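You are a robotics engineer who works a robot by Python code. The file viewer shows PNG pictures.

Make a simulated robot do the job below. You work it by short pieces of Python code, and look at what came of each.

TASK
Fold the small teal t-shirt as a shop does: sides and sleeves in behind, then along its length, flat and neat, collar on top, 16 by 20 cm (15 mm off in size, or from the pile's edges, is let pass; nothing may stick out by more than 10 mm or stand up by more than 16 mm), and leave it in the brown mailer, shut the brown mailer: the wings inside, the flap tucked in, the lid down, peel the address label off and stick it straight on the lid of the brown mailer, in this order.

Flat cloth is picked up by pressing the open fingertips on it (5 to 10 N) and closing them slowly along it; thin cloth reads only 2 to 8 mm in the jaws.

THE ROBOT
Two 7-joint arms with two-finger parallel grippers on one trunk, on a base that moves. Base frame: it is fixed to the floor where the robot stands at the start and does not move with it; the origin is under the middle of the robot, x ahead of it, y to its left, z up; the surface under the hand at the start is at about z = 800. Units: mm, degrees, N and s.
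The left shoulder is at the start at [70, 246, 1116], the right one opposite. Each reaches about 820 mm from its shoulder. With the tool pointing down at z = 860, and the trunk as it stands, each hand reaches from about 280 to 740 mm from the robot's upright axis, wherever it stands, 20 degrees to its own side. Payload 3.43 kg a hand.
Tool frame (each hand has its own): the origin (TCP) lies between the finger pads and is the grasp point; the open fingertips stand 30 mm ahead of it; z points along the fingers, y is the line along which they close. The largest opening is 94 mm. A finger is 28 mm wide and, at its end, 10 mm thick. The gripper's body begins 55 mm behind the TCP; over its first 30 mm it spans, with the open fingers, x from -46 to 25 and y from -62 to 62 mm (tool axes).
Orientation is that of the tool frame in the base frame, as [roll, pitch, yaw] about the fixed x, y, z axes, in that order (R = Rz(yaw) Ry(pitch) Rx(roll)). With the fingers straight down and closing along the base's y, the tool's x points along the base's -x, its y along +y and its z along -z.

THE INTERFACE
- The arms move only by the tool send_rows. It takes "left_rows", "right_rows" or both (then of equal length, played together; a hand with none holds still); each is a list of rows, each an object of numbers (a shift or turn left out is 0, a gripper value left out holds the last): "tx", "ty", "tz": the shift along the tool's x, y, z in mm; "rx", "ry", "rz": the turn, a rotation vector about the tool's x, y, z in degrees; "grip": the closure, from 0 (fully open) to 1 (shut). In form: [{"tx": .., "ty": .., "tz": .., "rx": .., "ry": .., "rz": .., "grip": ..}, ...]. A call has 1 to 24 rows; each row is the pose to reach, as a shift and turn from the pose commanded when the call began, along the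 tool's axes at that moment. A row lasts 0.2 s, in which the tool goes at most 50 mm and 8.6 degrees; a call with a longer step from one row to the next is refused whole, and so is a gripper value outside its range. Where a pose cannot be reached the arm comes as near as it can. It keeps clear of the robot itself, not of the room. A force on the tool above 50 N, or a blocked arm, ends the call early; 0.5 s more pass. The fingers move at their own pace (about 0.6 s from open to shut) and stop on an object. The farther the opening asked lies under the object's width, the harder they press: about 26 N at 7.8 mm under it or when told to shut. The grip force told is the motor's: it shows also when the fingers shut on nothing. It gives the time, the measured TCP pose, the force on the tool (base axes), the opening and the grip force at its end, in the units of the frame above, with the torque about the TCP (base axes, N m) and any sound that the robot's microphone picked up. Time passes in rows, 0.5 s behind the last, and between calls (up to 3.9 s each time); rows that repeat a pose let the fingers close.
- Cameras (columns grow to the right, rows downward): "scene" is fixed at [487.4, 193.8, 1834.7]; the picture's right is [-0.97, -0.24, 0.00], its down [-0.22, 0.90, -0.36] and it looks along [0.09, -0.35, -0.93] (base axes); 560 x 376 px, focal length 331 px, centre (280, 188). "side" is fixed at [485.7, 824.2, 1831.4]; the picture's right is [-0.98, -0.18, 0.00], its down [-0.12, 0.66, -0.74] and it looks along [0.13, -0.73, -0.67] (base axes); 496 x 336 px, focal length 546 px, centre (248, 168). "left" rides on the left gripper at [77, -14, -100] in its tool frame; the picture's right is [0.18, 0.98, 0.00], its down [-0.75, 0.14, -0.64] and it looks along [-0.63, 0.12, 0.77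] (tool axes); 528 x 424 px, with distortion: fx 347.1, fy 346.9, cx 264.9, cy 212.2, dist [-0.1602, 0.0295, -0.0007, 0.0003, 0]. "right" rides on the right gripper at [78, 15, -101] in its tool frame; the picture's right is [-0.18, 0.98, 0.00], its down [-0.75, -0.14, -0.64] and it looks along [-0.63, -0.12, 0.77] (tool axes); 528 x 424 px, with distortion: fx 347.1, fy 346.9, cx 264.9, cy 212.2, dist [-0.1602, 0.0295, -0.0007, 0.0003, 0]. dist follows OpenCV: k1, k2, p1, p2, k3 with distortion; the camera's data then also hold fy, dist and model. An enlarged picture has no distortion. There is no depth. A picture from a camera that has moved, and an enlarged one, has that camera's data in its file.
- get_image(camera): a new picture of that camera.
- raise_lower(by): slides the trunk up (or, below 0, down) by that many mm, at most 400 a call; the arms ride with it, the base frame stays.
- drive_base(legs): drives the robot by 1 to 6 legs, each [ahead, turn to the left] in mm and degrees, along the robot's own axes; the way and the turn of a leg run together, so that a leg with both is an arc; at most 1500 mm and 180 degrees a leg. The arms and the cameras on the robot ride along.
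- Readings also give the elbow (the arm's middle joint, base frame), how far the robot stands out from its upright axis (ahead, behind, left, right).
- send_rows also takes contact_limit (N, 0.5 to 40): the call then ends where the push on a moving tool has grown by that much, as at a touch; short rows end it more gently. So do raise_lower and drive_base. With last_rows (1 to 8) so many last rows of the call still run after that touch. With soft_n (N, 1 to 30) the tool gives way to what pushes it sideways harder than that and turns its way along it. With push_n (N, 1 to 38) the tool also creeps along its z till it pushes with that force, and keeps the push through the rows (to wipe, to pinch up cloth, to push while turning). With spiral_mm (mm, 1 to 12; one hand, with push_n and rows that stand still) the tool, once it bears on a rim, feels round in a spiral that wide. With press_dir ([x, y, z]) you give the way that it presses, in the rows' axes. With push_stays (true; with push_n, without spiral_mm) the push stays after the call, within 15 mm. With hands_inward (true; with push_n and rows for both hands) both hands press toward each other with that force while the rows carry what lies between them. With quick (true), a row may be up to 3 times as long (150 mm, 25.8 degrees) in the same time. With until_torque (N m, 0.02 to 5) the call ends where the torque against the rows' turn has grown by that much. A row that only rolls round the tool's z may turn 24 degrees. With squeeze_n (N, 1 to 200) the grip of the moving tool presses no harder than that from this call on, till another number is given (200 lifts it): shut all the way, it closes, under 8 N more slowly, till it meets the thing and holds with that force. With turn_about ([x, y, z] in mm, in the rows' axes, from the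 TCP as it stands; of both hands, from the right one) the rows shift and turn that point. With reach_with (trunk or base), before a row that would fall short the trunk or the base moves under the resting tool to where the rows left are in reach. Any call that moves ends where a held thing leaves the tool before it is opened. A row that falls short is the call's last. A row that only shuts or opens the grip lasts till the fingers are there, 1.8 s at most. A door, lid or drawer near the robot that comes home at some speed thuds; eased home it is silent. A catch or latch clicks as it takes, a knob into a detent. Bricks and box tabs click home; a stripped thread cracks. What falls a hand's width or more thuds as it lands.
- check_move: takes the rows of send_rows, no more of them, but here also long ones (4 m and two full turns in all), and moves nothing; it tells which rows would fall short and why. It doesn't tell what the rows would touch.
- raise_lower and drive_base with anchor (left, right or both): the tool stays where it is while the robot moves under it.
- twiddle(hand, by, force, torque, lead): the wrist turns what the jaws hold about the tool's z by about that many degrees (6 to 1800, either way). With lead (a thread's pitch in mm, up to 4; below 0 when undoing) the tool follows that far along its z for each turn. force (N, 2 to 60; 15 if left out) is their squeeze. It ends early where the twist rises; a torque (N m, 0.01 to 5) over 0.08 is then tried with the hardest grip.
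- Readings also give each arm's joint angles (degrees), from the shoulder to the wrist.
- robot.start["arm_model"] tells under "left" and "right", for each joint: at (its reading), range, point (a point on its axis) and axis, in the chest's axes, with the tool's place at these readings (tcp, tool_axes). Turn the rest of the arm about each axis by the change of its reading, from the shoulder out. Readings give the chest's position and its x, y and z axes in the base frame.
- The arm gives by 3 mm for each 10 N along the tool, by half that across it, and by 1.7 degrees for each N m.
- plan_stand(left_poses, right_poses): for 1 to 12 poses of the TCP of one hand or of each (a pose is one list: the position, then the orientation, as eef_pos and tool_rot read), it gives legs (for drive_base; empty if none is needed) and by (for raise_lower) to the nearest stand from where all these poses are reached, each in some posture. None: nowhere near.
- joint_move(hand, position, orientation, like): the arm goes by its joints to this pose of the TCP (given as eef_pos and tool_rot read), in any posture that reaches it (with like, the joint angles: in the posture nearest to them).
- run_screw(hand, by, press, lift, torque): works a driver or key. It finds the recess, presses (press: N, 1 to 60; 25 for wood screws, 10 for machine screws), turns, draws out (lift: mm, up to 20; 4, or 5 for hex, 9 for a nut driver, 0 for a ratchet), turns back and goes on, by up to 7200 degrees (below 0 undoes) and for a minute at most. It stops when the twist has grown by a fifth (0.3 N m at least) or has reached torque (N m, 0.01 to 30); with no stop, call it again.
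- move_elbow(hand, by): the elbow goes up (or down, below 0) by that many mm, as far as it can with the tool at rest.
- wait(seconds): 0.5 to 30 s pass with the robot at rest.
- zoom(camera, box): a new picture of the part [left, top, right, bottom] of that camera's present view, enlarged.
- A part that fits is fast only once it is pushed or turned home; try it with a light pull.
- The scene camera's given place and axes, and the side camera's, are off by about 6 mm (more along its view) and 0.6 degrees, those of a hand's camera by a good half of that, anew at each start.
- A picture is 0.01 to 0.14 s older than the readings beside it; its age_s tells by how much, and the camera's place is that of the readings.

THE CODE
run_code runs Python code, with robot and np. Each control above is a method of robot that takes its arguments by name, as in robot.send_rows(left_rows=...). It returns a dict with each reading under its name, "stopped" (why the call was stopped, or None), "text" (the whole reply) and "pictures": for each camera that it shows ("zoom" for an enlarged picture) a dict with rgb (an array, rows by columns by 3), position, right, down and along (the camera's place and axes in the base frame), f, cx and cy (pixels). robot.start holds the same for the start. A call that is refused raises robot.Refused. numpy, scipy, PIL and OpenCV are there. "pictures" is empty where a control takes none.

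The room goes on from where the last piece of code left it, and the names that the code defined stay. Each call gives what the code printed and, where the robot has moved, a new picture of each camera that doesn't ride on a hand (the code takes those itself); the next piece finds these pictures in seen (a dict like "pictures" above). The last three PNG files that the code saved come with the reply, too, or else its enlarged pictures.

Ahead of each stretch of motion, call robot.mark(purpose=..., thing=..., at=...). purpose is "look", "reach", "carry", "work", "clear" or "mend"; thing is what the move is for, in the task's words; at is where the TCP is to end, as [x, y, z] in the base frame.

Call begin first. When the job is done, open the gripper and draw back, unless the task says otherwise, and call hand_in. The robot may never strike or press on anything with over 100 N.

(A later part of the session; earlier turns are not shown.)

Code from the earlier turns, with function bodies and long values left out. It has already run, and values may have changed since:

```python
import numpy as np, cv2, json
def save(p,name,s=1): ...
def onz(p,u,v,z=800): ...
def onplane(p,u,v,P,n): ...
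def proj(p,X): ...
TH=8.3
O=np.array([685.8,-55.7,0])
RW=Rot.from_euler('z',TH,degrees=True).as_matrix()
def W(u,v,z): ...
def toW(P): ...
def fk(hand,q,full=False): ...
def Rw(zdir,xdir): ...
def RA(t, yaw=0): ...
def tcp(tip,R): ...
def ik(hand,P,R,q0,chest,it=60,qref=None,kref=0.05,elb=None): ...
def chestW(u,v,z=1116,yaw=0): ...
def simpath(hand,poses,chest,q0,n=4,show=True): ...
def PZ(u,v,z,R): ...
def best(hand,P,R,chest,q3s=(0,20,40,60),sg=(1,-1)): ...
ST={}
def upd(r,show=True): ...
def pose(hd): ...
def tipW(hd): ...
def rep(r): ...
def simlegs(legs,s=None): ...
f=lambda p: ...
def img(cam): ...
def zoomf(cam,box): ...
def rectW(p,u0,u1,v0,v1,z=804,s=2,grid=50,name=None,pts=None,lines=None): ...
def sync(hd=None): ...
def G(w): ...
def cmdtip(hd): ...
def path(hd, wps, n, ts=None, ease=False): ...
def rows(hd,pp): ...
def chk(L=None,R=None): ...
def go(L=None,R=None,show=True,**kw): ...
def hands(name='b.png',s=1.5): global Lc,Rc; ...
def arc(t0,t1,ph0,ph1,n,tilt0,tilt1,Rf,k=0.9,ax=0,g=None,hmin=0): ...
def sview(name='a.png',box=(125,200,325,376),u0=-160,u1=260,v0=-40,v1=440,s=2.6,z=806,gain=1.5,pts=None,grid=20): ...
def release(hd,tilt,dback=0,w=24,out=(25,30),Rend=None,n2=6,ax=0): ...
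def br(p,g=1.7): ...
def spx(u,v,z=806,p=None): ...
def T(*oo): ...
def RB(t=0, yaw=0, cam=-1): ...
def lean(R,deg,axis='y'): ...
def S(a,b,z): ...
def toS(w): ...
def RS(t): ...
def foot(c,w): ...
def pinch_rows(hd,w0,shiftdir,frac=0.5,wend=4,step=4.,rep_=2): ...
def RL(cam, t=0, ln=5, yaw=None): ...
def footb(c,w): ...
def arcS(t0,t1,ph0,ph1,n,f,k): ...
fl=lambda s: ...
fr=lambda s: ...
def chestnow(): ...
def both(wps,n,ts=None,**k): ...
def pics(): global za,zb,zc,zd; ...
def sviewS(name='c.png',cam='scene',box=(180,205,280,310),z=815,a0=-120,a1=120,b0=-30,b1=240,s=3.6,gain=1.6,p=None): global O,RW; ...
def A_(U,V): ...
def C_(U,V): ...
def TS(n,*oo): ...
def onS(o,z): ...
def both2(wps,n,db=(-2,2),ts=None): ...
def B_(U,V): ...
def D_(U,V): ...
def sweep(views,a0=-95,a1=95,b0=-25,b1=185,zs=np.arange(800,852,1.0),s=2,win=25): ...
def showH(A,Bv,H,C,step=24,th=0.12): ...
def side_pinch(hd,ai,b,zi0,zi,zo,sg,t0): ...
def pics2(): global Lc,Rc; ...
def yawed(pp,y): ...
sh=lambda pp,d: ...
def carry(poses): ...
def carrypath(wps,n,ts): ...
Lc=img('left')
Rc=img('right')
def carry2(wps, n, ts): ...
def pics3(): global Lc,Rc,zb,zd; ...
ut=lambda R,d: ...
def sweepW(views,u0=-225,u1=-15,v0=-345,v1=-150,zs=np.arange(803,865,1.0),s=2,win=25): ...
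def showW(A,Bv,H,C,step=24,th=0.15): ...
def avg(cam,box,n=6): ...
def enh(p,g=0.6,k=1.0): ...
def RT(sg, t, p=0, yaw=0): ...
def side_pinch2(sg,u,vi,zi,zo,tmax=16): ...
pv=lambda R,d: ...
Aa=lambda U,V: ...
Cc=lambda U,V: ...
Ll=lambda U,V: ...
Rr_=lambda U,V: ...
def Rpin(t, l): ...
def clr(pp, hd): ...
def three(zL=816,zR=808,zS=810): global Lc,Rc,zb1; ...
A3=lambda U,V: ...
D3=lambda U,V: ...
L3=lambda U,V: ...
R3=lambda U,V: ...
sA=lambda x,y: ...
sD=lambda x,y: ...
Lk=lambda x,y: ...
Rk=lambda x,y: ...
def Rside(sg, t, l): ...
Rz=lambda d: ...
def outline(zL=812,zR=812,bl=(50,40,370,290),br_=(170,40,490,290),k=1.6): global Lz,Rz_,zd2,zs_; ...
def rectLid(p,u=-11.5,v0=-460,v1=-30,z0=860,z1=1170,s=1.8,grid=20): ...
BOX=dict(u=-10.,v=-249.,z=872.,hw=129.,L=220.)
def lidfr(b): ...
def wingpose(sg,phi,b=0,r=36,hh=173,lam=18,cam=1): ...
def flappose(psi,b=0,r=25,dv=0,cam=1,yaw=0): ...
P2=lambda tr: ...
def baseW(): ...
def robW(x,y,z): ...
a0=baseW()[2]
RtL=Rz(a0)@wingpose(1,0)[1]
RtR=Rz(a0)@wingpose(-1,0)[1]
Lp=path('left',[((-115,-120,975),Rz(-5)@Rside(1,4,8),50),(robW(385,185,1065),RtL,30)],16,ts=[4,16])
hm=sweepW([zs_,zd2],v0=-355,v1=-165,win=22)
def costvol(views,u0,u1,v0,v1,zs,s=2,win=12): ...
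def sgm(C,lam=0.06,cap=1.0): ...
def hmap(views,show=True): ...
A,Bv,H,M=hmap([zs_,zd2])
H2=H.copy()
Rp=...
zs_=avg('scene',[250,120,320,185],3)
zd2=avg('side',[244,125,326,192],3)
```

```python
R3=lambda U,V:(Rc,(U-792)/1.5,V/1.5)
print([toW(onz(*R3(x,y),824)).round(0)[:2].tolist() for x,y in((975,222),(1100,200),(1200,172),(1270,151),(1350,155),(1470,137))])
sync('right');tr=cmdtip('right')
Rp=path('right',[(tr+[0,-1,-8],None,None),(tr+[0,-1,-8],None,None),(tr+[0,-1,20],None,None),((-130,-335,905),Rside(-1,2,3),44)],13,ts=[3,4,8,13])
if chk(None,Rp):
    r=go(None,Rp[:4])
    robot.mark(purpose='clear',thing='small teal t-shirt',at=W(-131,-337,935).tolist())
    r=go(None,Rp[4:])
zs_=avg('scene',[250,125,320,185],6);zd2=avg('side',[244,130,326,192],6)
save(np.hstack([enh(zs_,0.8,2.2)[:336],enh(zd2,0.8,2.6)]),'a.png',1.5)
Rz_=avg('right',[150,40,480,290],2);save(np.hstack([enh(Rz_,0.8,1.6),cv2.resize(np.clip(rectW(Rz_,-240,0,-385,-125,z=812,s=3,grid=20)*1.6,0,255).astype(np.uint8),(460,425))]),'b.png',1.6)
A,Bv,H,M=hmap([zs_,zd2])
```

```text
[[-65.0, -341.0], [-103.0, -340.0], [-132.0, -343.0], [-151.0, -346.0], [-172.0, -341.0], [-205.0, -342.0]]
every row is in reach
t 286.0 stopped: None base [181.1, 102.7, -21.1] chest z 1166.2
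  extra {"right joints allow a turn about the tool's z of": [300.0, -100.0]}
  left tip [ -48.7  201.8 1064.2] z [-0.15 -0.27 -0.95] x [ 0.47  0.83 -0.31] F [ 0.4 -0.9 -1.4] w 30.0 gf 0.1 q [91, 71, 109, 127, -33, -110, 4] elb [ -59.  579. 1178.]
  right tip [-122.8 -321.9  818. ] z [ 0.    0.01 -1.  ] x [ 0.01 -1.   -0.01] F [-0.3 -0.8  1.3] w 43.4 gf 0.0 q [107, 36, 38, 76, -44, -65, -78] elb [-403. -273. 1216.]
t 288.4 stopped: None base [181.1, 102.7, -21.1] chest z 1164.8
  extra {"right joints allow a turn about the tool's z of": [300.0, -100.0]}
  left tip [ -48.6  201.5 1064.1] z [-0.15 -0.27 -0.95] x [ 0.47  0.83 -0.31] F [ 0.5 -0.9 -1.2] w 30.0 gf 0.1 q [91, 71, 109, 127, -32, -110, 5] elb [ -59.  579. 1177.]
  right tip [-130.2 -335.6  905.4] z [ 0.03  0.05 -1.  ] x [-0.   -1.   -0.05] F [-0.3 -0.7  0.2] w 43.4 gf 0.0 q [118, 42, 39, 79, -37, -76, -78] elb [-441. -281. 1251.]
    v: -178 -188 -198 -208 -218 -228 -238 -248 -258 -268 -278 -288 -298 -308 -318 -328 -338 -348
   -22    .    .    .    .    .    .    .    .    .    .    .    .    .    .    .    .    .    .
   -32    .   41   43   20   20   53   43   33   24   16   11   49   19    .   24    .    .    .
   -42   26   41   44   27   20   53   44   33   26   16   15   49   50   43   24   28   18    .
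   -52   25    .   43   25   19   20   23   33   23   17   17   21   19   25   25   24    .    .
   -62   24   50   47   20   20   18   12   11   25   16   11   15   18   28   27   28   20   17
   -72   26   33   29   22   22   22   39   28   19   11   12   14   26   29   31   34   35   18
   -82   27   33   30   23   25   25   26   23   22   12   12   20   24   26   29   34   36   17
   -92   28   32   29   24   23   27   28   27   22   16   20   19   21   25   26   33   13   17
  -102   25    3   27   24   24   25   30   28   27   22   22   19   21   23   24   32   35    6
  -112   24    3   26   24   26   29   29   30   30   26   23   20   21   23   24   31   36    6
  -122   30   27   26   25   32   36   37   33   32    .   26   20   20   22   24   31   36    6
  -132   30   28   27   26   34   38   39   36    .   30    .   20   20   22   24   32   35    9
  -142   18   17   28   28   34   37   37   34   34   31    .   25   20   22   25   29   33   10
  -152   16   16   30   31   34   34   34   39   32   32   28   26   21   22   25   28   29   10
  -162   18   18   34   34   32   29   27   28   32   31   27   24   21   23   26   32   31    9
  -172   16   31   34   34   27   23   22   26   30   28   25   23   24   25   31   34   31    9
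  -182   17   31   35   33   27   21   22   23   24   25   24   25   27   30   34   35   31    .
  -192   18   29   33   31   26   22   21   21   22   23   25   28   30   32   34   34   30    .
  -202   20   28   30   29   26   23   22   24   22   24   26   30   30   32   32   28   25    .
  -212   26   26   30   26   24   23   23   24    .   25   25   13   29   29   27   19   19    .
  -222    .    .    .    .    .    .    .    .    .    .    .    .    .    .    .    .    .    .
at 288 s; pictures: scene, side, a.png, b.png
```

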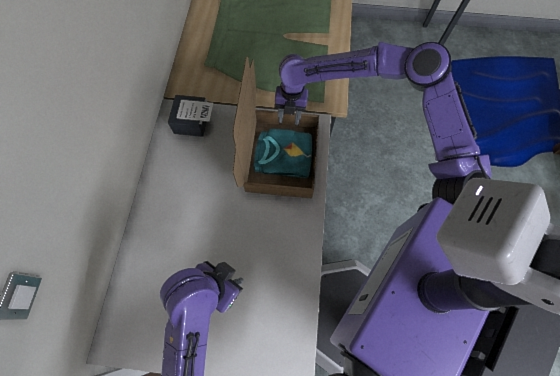

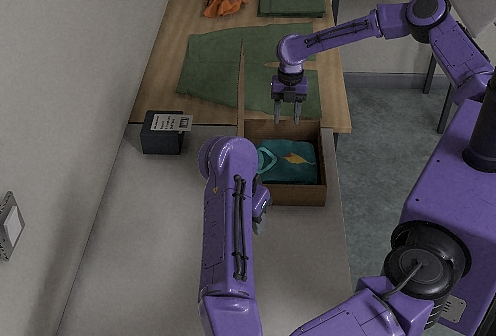

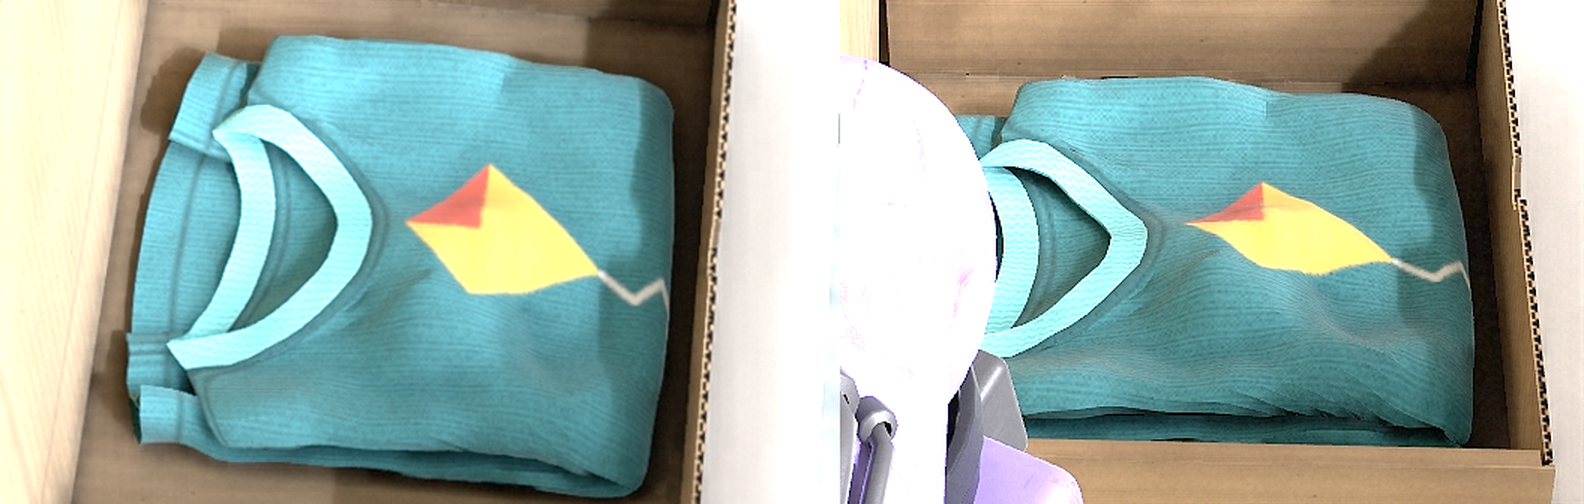

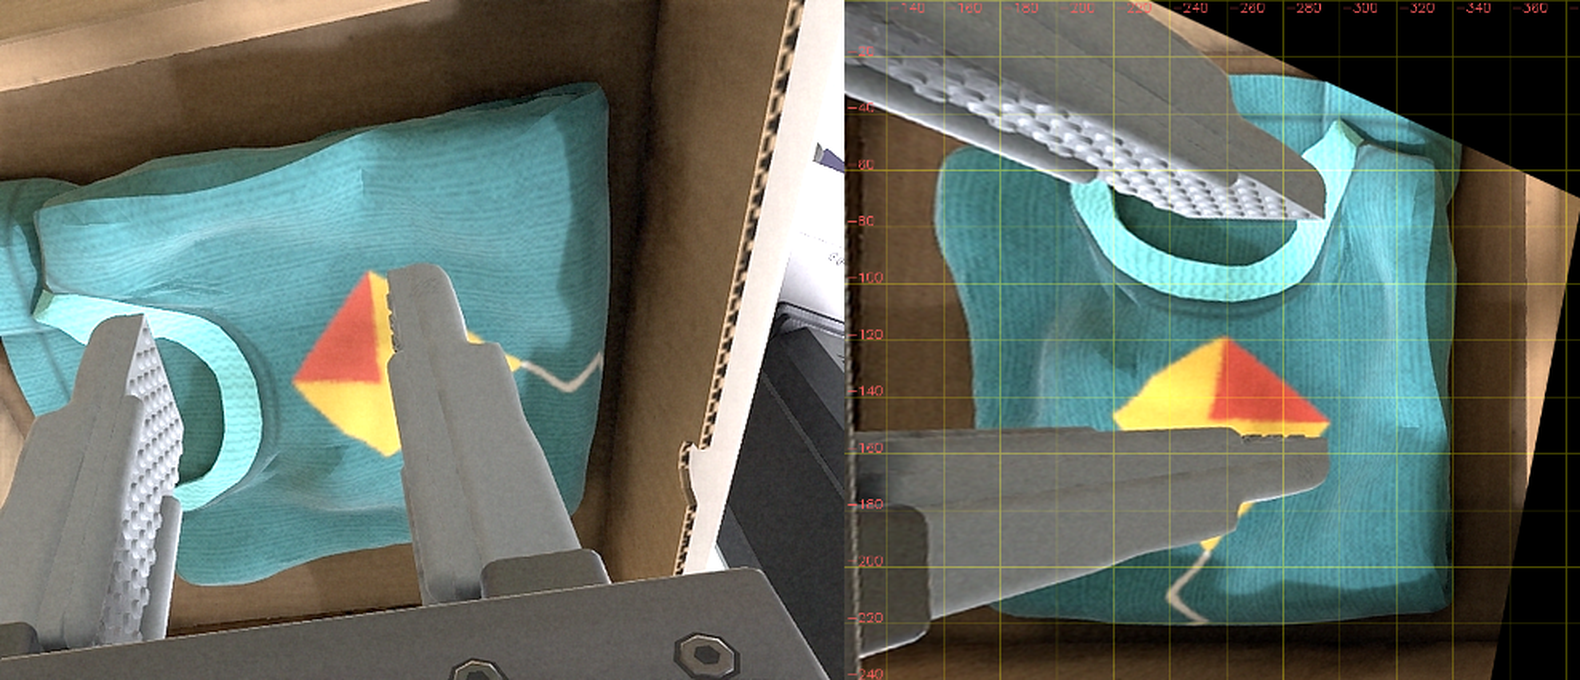

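```python
sync('right')
Rp=path('right',[((-133,-262,880),Rside(-1,1,3),16),((-134,-236,846),Rside(-1,0,1),12),((-134,-237,829),None,12),((-134,-241,820),None,12),((-134,-241,819),None,12)],14,ts=[4,7.5,10,13,14])
if chk(None,Rp):
    robot.mark(purpose='work',thing='small teal t-shirt: pat the top flat',at=W(-134,-241,849).tolist())
    r=go(None,Rp)
    Rp=path('right',[((-134,-241,845),None,12),((-160,-225,930),Rz(-6)@Rside(-1,0,6),24),(robW(400,-235,1050),RtR,30)],14,ts=[3,7,14])
    if chk(None,Rp):
        robot.mark(purpose='clear',thing='small teal t-shirt',at=W(*robW(400,-235,1078)).tolist())
        r=go(None,Rp)
zs_=avg('scene',[250,125,320,185],6);zd2=avg('side',[244,130,326,192],6)
save(np.hstack([enh(zs_,0.8,2.2)[:336],enh(zd2,0.8,2.6)]),'a.png',1.5)
A,Bv,H,M=hmap([zs_,zd2])
```

```text
every row is in reach
t 291.4 stopped: None base [181.1, 102.7, -21.1] chest z 1166.0
  extra {"right joints allow a turn about the tool's z of": [300.0, -120.0]}
  left tip [ -48.6  201.7 1064.2] z [-0.15 -0.27 -0.95] x [ 0.47  0.83 -0.31] F [ 0.5 -0.9 -1. ] w 30.0 gf 0.2 q [91, 71, 109, 127, -33, -110, 5] elb [ -59.  579. 1178.]
  right tip [-133.7 -240.6  819.7] z [ 0.    0.02 -1.  ] x [-0.   -1.   -0.02] F [-0.1  0.2  1.4] w 10.4 gf 0.1 q [112, 34, 36, 92, -50, -60, -64] elb [-404. -267. 1239.]
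every row is in reach
t 294.8 stopped: None base [181.1, 102.7, -21.1] chest z 1165.8
  extra {"right joints allow a turn about the tool's z of": [200.0, -160.0]}
  left tip [ -48.4  201.7 1064.1] z [-0.15 -0.27 -0.95] x [ 0.47  0.83 -0.31] F [ 0.3 -0.8 -1. ] w 30.0 gf 0.0 q [91, 71, 109, 127, -33, -110, 5] elb [ -59.  579. 1178.]
  right tip [-243.9 -170.5 1049.2] z [ 0.16  0.26 -0.95] x [-0.46 -0.83 -0.31] F [-0.2 -0.9  0.2] w 30.1 gf 0.0 q [160, 68, 31, 124, -29, -88, -24] elb [-611. -281. 1271.]
    v: -178 -188 -198 -208 -218 -228 -238 -248 -258 -268 -278 -288 -298 -308 -318 -328 -338 -348
   -22    .    .    .    .    .    .    .    .    .    .    .    .    .    .    .    .    .    .
   -32    .   40   43   20   19   51   41   31   22   15   11   49   40    .   24    .    .    .
   -42   26   47   43   26   19   51   41   31   23   16   12   50   50   43   33   27   19    .
   -52   26   40   43   25   19   19   41   29   22   17   16   21   19   25   27   25   18    .
   -62   52   50   21   20   19   19   15   10   16   16   11   15   19   28   28   28   19   19
   -72   27   33   23   23   23   22   36   26   17   11   11   14   26   29   31   34   35   20
   -82   28   34   17   24   22   24   27   23   21   11   11   20   24   26   29   34   36   17
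   -92   29   32   29   25   24   27   27   27   23   18   17   18   21   25   26   33   35   17
  -102   22   30   27   25   24   26   27   28   25   19   18   18   21   23   24   32   35   13
  -112   24   27   26   24   26   29   30   29   29   22   20   18   21   23   24   31   35    6
  -122   31   26   26   24   31   34   33   32   32   30    .   19   20   22   24   31   36    6
  -132   31   27   27   26   33   37   36   32    .   30   48   19   19   22   24   32   35    9
  -142   18   17   29   28   33   36   19   30   30   30   27   21   20   22   25   29   33   10
  -152   17   17   31   31   32   33   25   28   25   30   28   27   21   22   26   29   30   10
  -162   16   17   35   33   31   30   25    .   31   27   24   24   21   23   26   32   31   15
  -172   16   31   34   33   28   23   23   25   26   28   26   23   23   26   31   34   30   17
  -182   17   31   34   32   28   22   22   24   25   25   24   25   27   31   35   35   31    .
  -192   18   29   32   31   28   22   21   22   22   23   25   28   30   32   34   34   30    .
  -202   20   28   30   30   26   23   22   24   22   25   27   29   26   31   27   21   26    .
  -212   27   24   26   25   24   23   23   24    .   25   26    8   24   31   25   17   19    .
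  -222    .    .    .    .    .    .    .    .    .    .    .    .    .    .    .    .    .    .
at 295 s; pictures: scene, side, a.png
```

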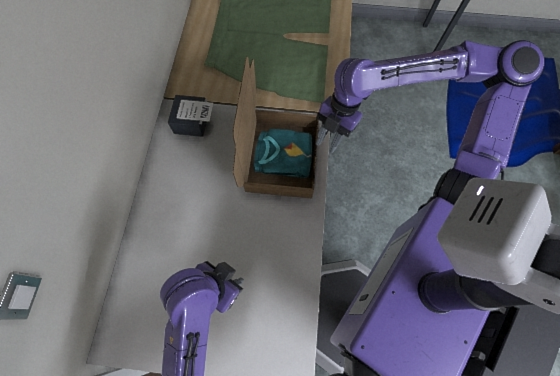

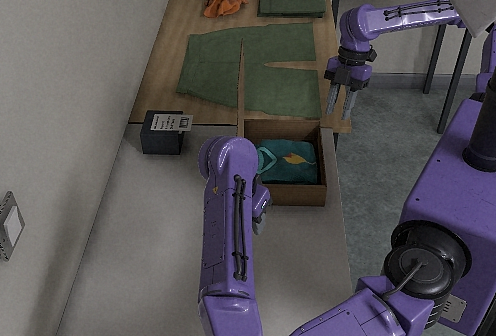

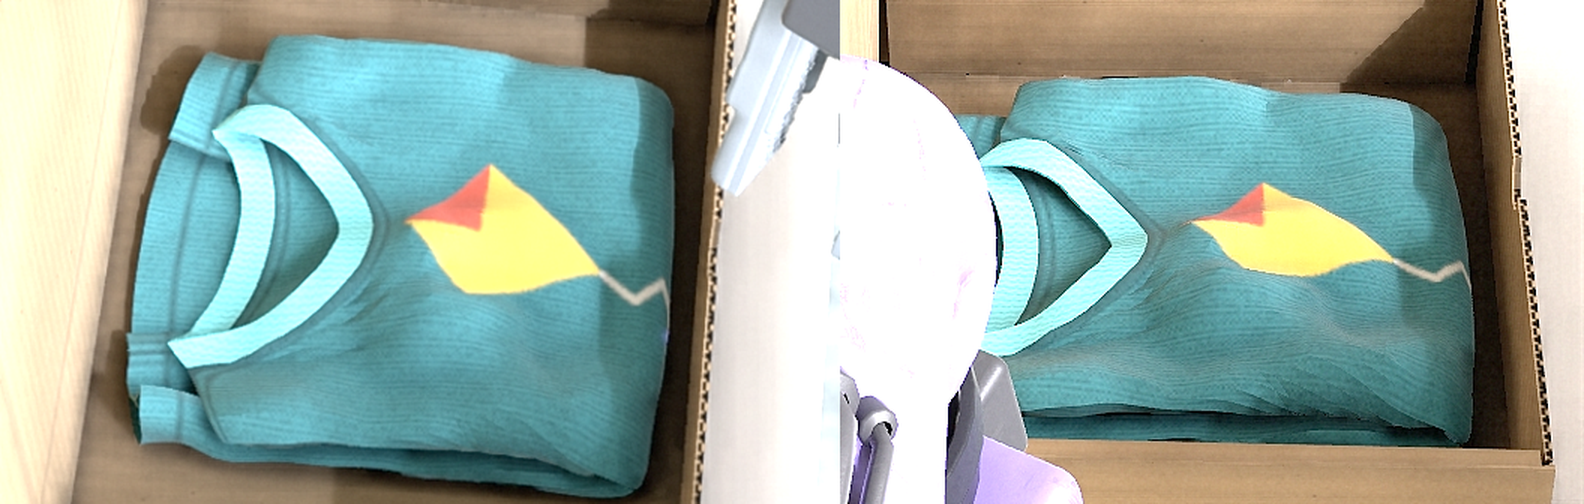

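```python
sA=lambda x,y:(zs_,x/1.5,y/1.5)
print('right',[toW(onz(*sA(x,y),z)).round(0)[:2].tolist() for x,y,z in((207,54,820),(285,36,829),(450,42,830),(560,68,826),(640,79,826))])
print('left',[toW(onz(*sA(x,y),z)).round(0)[:2].tolist() for x,y,z in((143,443,818),(230,457,808),(400,472,808),(600,497,810))])
print('hem',[toW(onz(*sA(x,y),z)).round(0)[:2].tolist() for x,y,z in((127,380,810),(135,250,807),(168,137,818),(200,58,820))],'fold',[toW(onz(*sA(x,y),815)).round(0)[:2].tolist() for x,y in((672,110),(675,200),(668,330),(655,430),(643,480))])
from scipy.optimize import fsolve
tg=W(-580,-249,0)[:2]
def mk(x): return [[0,x[0]],[x[1],0],[110,-(baseW()[2]+x[0])]]
x=fsolve(lambda x:simlegs(mk(x))[:2]-tg,[-73,490]);legs=[[round(float(a),1) for a in l] for l in mk(x)];print(legs,toW(np.r_[simlegs(legs)[:2],0]),simlegs(legs)[2]-TH)
robot.mark(purpose='reach',thing='brown mailer: its wings',at=W(-19,-75,1074).tolist())
r=robot.raise_lower(by=88);upd(r,False);rep(r)
r=robot.drive_base(legs=legs);upd(r,False);rep(r);sync();print(baseW())
hands()
```

```text
right [[-38.0, -338.0], [-67.0, -344.0], [-129.0, -347.0], [-171.0, -343.0], [-201.0, -342.0]]
left [[-35.0, -177.0], [-66.0, -179.0], [-128.0, -180.0], [-201.0, -177.0]]
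hem [[-25.0, -205.0], [-21.0, -259.0], [-28.0, -302.0], [-36.0, -336.0]] fold [[-215.0, -336.0], [-219.0, -298.0], [-220.0, -244.0], [-218.0, -203.0], [-216.0, -183.0]]
[[0.0, -81.9], [430.7, 0.0], [110.0, 111.3]] [-580.24148246 -248.87817501    0.        ] -3.552713678800501e-15
t 296.5 stopped: None base [181.1, 102.7, -21.1] chest z 1253.3
  left tip [ -48.   201.7 1151.5] z [-0.15 -0.27 -0.95] x [ 0.47  0.83 -0.31] F [ 0.2 -0.9 -1.1] w 30.0 gf 0.0 q [91, 71, 109, 127, -33, -110, 4] elb [ -59.  579. 1265.]
  right tip [-243.8 -171.1 1136.2] z [ 0.16  0.27 -0.95] x [-0.46 -0.83 -0.31] F [-0.8 -0.6 -0.4] w 30.1 gf 0.0 q [160, 68, 30, 124, -29, -87, -24] elb [-610. -280. 1360.]
t 300.7 stopped: stopped in leg 1: the robot was blocked (the scanner: something stands in the base's way); the commanded pose is now the measured one base [177.0, 102.8, -32.8] chest z 1253.3
  extra {'stops so far': 1, 'stopped in leg 1': "the robot was blocked (the scanner: something stands in the base's way); the commanded pose is now the measured one"}
  left tip [ -62.7  115.6 1152.1] z [-0.2  -0.23 -0.95] x [ 0.63  0.71 -0.31] F [-0.2 -0.8 -1.1] w 30.0 gf 0.0 q [91, 71, 109, 127, -32, -110, 4] elb [   4.  487. 1265.]
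  right tip [-329.8 -209.9 1136.8] z [ 0.21  0.23 -0.95] x [-0.62 -0.72 -0.31] F [-0.7 -0.6 -0.1] w 30.1 gf 0.0 q [160, 68, 30, 124, -29, -87, -24] elb [-710. -243. 1360.]
(np.float64(-480.59026361963737), np.float64(230.28827263672682), -41.099999999999994)
at 301 s; pictures: scene, side, b.png
```

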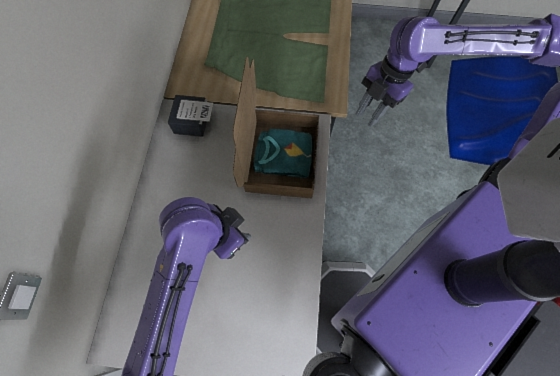

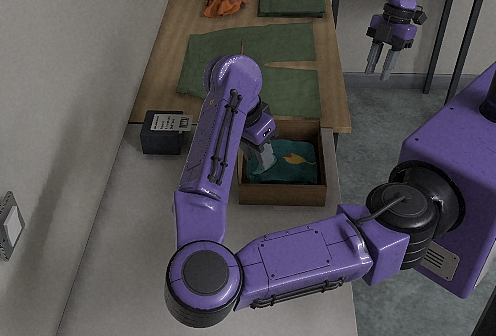

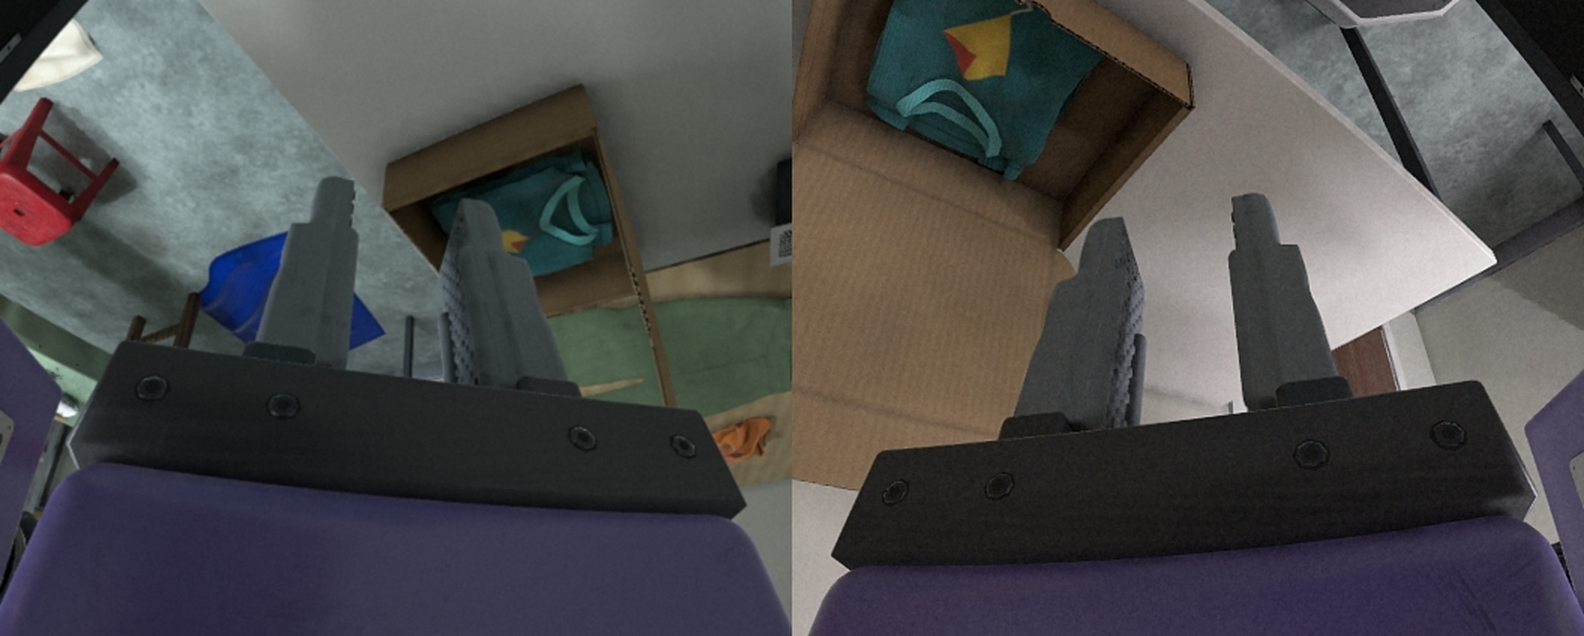

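```python
L3=lambda U,V:(Lc,U/1.5,V/1.5);R3=lambda U,V:(Rc,(U-792)/1.5,V/1.5)
for n,p in (('stool',L3(50,100)),('stool',L3(116,162)),('white',L3(102,58)),('white',L3(50,0)),('blue',L3(285,233)),('blue',L3(384,333)),('ladder',L3(194,294)),('rack',L3(410,316)),('leg',R3(1348,30)),('leg2',R3(1547,122))):
    print(n,toW(onz(*p,0)).round(0))
```

```text
stool [-1402.    84.     0.]
stool [-1434.  -195.     0.]
white [-1131.    67.     0.]
white [-1104.   260.     0.]
blue [-1162.  -761.     0.]
blue [-1221. -1532.     0.]
ladder [-1812.  -867.     0.]
rack [-1034. -1458.     0.]
leg [-214.  473.    0.]
leg2 [-464. 1196.    0.]
at 301 s; pictures: none, as the robot has not moved
```

```python
def mk(x): return [[-110,0],[0,x[0]],[x[1],0],[90,-(baseW()[2]+x[0])]]
x=fsolve(lambda x:simlegs(mk(x))[:2]-tg,[-55,490]);legs=[[round(float(a),1) for a in l] for l in mk(x)]
for i in range(1,5): s_=simlegs(legs[:i]);print(legs[i-1],toW(np.r_[s_[:2],0]).round(),round(s_[2]-TH,1))
r=robot.drive_base(legs=legs);upd(r,False);rep(r);sync();print(baseW())
hands()
```

```text
[-110.0, 0.0] [-563.  303.    0.] -41.1
[0.0, -56.8] [-563.  303.    0.] -97.9
[496.4, 0.0] [-632. -189.    0.] -97.9
[90.0, 97.9] [-580. -249.    0.] 0.0
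t 311.2 stopped: None base [154.4, -382.8, 8.7] chest z 1253.3
  extra {'stops so far': 1}
  left tip [-188.4  -60.9 1151.9] z [ 0.   -0.31 -0.95] x [-0.    0.95 -0.31] F [-0.  -0.3 -1.2] w 30.0 gf 0.1 q [91, 71, 109, 127, -32, -110, 4] elb [-385.  262. 1265.]
  right tip [-173.4 -481.7 1136.9] z [ 0.    0.31 -0.95] x [ 0.01 -0.95 -0.31] F [-0.1 -0.4  0. ] w 30.1 gf 0.0 q [160, 68, 30, 124, -29, -87, -24] elb [-437. -758. 1360.]
(np.float64(-573.0529176586688), np.float64(-246.9630003925428), 0.3999999999999986)
at 311 s; pictures: scene, side, b.png
```

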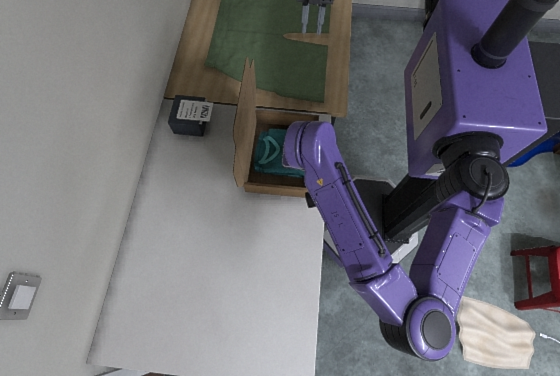

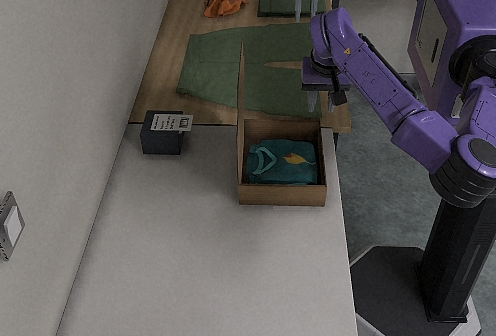

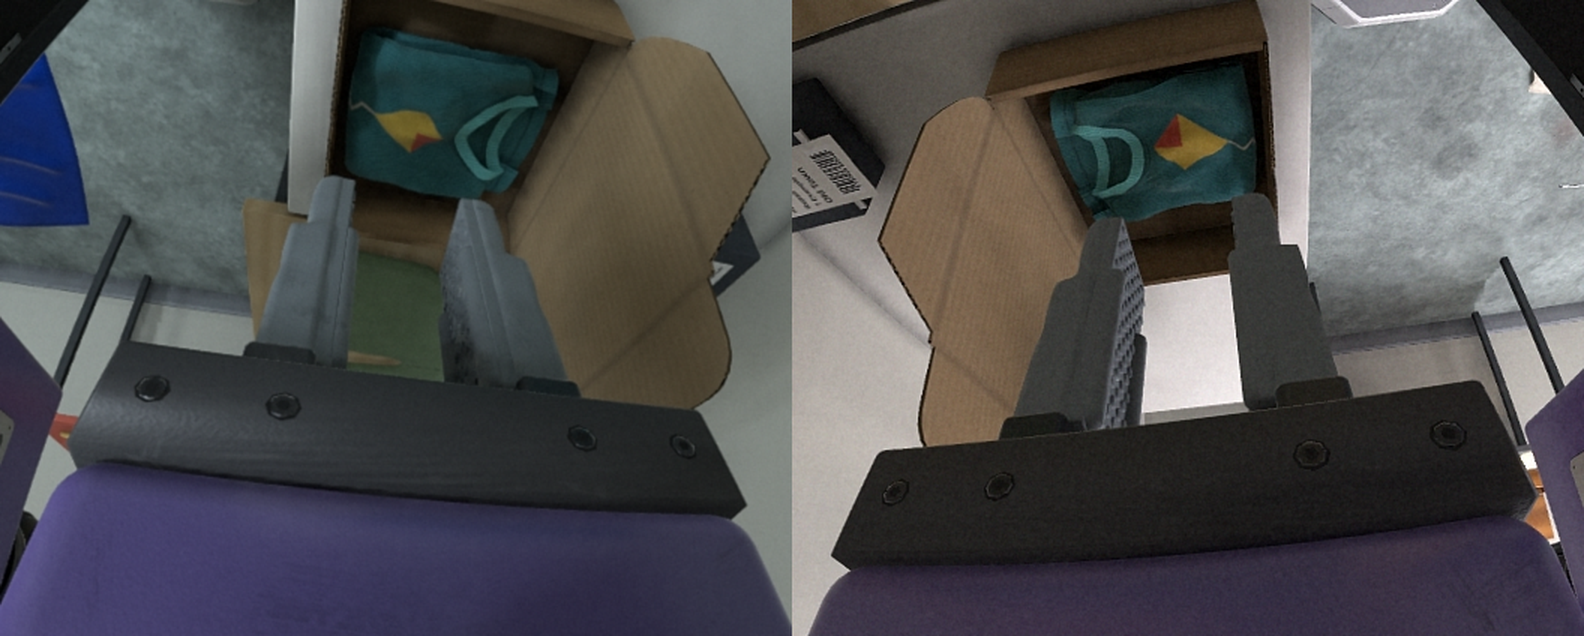

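```python
Lz=avg('left',[330,0,528,300],3);Rz_=avg('right',[30,40,230,310],3);sl=avg('scene',[215,50,330,205],3);sd=avg('side',[205,30,340,215],3)
save(np.hstack([enh(Lz,0.8,1.8)[:,100:430],enh(Rz_,0.8,1.8)[:,100:430]]),'a.png',2.4)
save(np.hstack([enh(sl,0.8,1.8)[:,130:430],np.pad(enh(sd,0.8,1.8)[:,110:390],((0,40),(0,0),(0,0)))]),'b.png',2.7)
save(np.hstack([rectLid(Lz,u=-10.5),rectLid(Rz_,u=-10.5)]),'c.png',1)
```

```text
at 311 s; pictures: a.png, b.png, c.png
```

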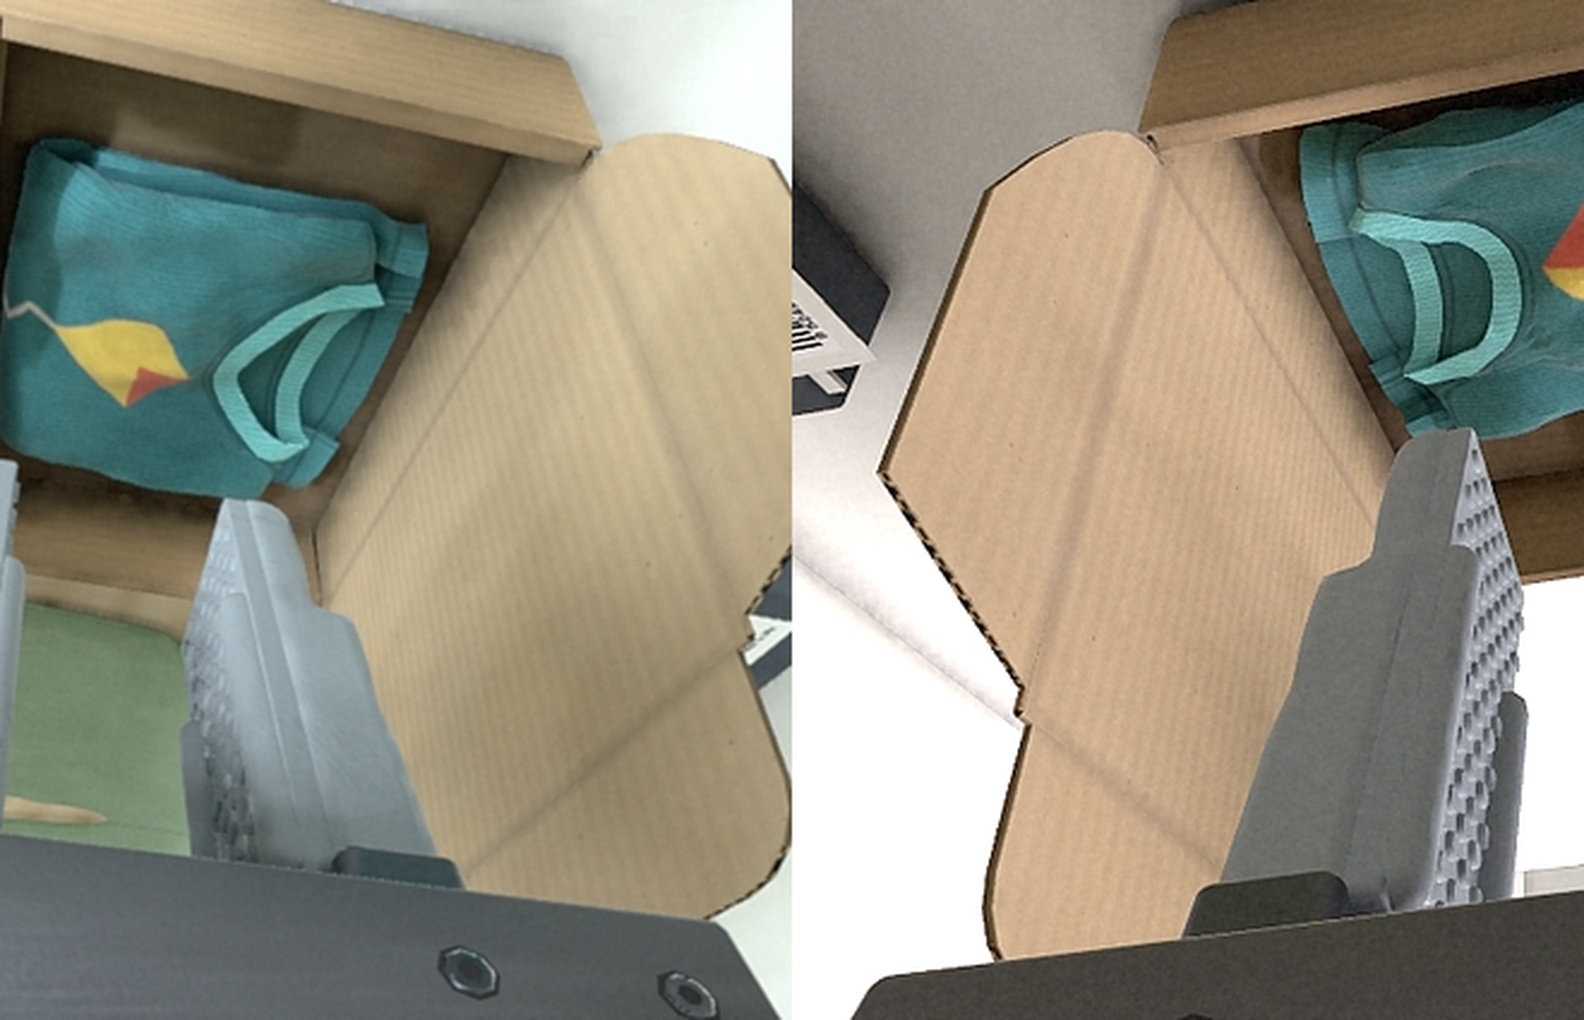

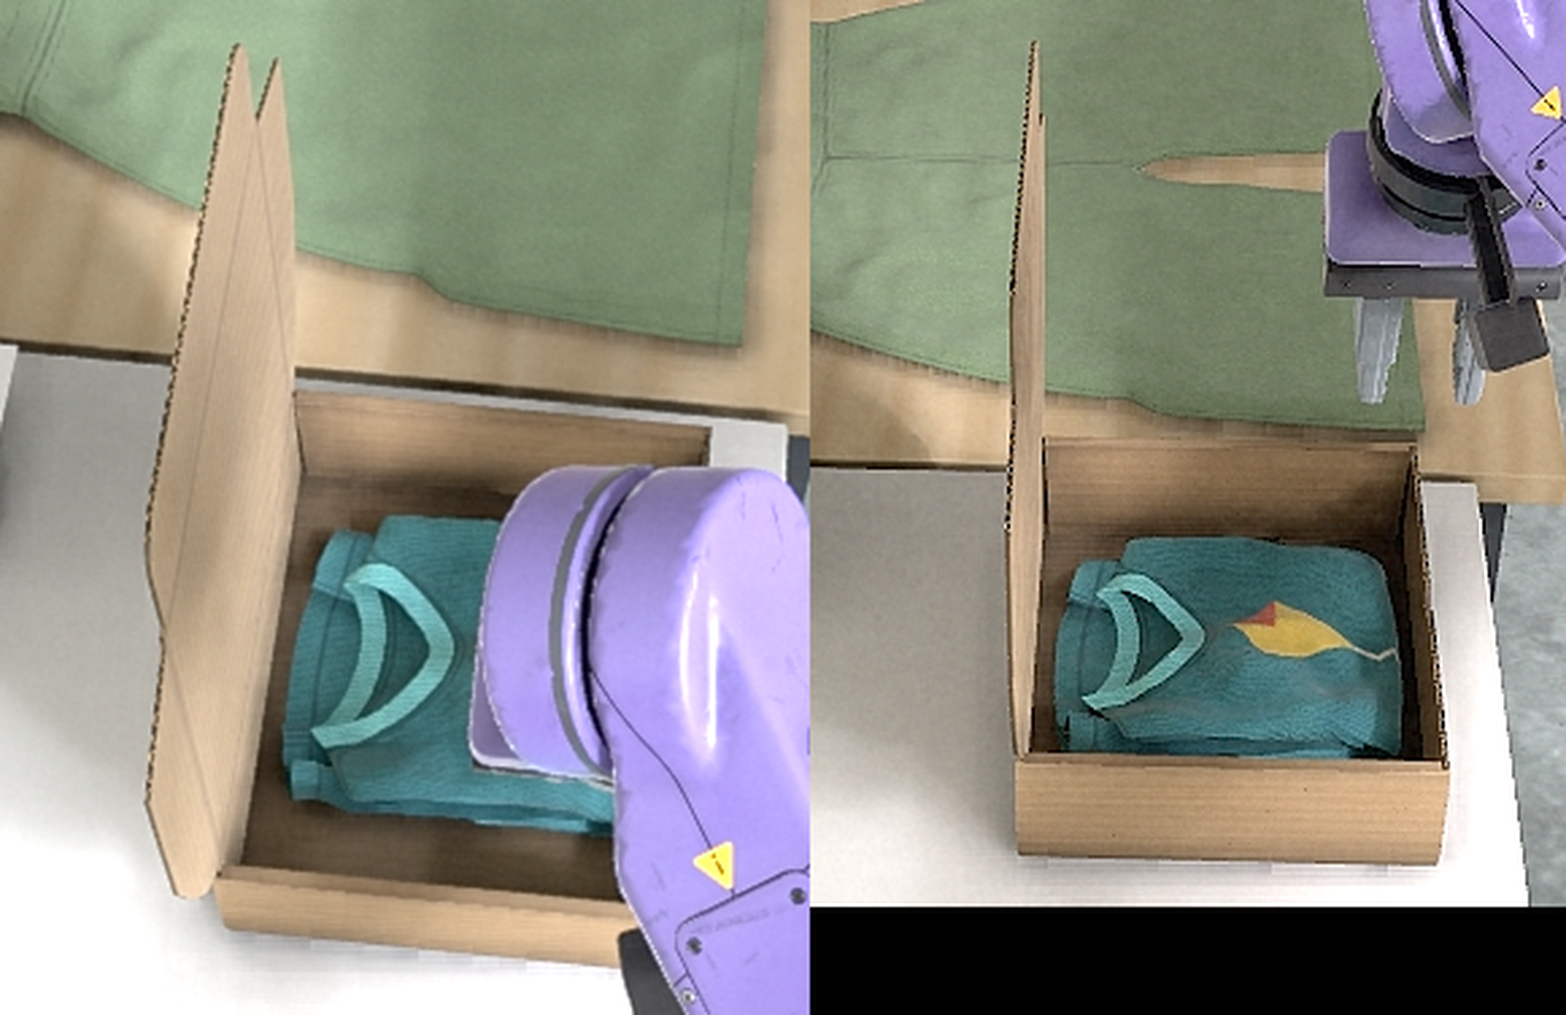

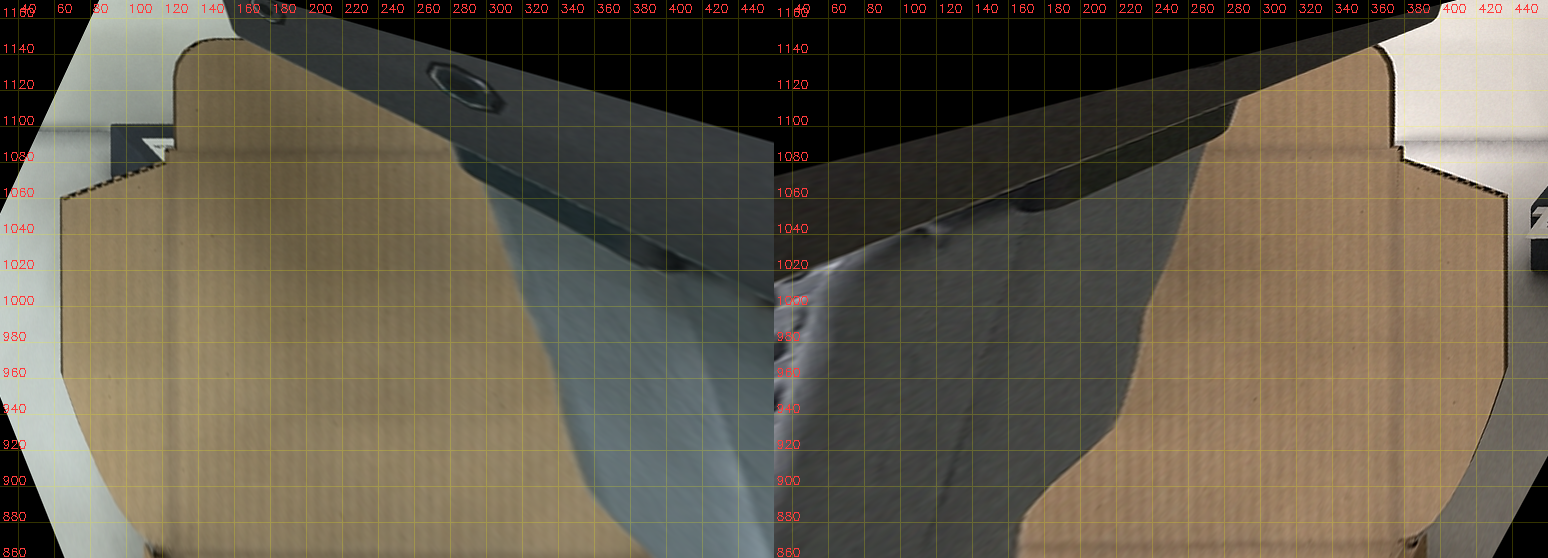

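```python
Lk=lambda x,y:(Lz,x/2.4+100,y/2.4);Rk=lambda x,y:(Rz_,(x-792)/2.4+100,y/2.4);sA=lambda x,y:(sl,x/2.7+130,y/2.7);sD=lambda x,y:(sd,(x-810)/2.7+110,y/2.7)
def fromrect(p,v,z,u=-10.5):
    q=proj(p,W(u,v,z));return (p,float(q[0]),float(q[1]))
print('right wing top corner');T(Rk(882,471),sA(279,60),sD(1043,117))
print('left wing top corner');T(fromrect(Lz,-64.5,1058.5),sA(150,803))
print('right wing lower corner');T(Rk(990,191),sA(294,213))
print('left wing lower corner');T(Lk(770,160),sA(177,893))
print('left flap root');T(Lk(740,650),sA(165,622))
print('right flap root');T(Rk(1030,724),sA(258,122))
print('left wall inner rear top');T(Lk(584,167),sA(240,866),sD(1028,755))
print('right wall inner rear top');T(Rk(1158,150),sA(296,398),sD(1045,445))
print('right wall inner front top',toW(onz(*sA(706,434),871.5)).round(1),toW(onz(*sD(1412,450),871.5)).round(1))
print('left wall outer front top',toW(onz(*sD(1447,769),871.5)).round(1),'rear',toW(onz(*sD(1017,762),871.5)).round(1))
for uu in(-11,-13,-15):
    print(uu,[toW(onplane(*q,W(uu,0,0),RW[:,0])).round(1)[1:].tolist() for q in (Lk(583,192),Lk(733,607),Rk(1163,175),Rk(1036,680),Lk(600,780),Rk(1130,797),Lk(450,400),Rk(1280,370))])
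```

```text
right wing top corner
[  -9.6 -435.5 1060.1] [0.3, 0.8, 0.5]
left wing top corner
[  -9.2  -64.5 1057. ] [0.8, 0.8]
right wing lower corner
[  -9.  -432.8  960.3] [1.2, 1.2]
left wing lower corner
[ -8.4 -65.1 959.5] [0.6, 0.6]
left flap root
[  -8.2 -129.  1086. ] [0.0, 0.0]
right flap root
[ -11.2 -374.  1089.7] [0.7, 0.7]
left wall inner rear top
[ -16.4 -115.9  870.5] [2.9, 4.4, 2.4]
right wall inner rear top
[ -12.1 -382.9  870.8] [0.6, 1.5, 1.2]
right wall inner front top [-229.  -385.8  871.5] [-229.5 -382.9  871.5]
left wall outer front top [-231.2 -110.2  871.5] rear [  -9.1 -107.4  871.5]
-11 [[-123.7, 875.4], [-123.9, 1075.8], [-375.3, 874.2], [-374.6, 1077.1], [-190.5, 1092.3], [-326.0, 1087.0], [-228.7, 866.8], [-279.1, 870.2]]
-13 [[-121.8, 879.3], [-122.1, 1077.7], [-377.8, 878.3], [-377.1, 1078.9], [-187.9, 1094.1], [-329.0, 1088.7], [-225.7, 870.8], [-282.7, 874.3]]
-15 [[-120.0, 883.3], [-120.2, 1079.6], [-380.3, 882.3], [-379.5, 1080.7], [-185.4, 1095.8], [-332.1, 1090.3], [-222.8, 874.9], [-286.2, 878.3]]
at 311 s; pictures: none, as the robot has not moved
```

```python
BOX.update(u=-9.7,v=-249.7,z=870.,hw=127.5,L=218.)
def wp(sg,phi,b=0,back=0,**k):
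    k.setdefault('r',34);k.setdefault('hh',170)
    t,R=wingpose(sg,phi,b,**k);return t-back*(RW.T@R)[:,2],R
pp={}
for hd,sg in (('left',1),('right',-1)):
    t1,R=wp(sg,0,back=80);t2,_=wp(sg,0,back=48);t3,_=wp(sg,0)
    pp[hd]=path(hd,[(t1+[-25,0,6],R,30),(t2,R,30),(t3,R,26)],14,ts=[6,9.5,14])
print([p[0].round().tolist() for p in pp['left']])
if chk(pp['left'],pp['right']):
    robot.mark(purpose='reach',thing='brown mailer: its wings',at=tcp(W(*wp(1,0)[0]),wp(1,0)[1]).tolist())
    r=go(pp['left'][:10],pp['right'][:10])
    hands()
```

```text
[[-153.0, -61.0, 1150.0], [-120.0, -61.0, 1146.0], [-92.0, -62.0, 1141.0], [-67.0, -62.0, 1135.0], [-48.0, -63.0, 1129.0], [-35.0, -63.0, 1122.0], [-24.0, -65.0, 1113.0], [-16.0, -68.0, 1102.0], [-10.0, -72.0, 1091.0], [-10.0, -75.0, 1081.0], [-10.0, -78.0, 1070.0], [-10.0, -81.0, 1060.0], [-10.0, -85.0, 1050.0], [-10.0, -88.0, 1040.0]]
every row is in reach
t 313.8 stopped: None base [154.4, -382.8, 8.7] chest z 1253.5
  extra {"left joints allow a turn about the tool's z of": [170.0, -260.0], "right joints allow a turn about the tool's z of": [260.0, -150.0], 'stops so far': 1}
  left tip [  -9.6  -74.6 1080.3] z [ 0.   -0.31 -0.95] x [-0.    0.95 -0.31] F [ 0.1 -0.  -1.6] w 30.0 gf 0.0 q [83, 45, 106, 86, -48, -108, -15] elb [-281.  182. 1233.]
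  right tip [  -9.6 -424.  1080.4] z [-0.    0.31 -0.95] x [ 0.   -0.95 -0.31] F [ 0.  -1.3  0.7] w 30.1 gf 0.2 q [126, 36, 44, 87, -22, -74, -42] elb [-292. -650. 1380.]
at 314 s; pictures: scene, side, b.png
```

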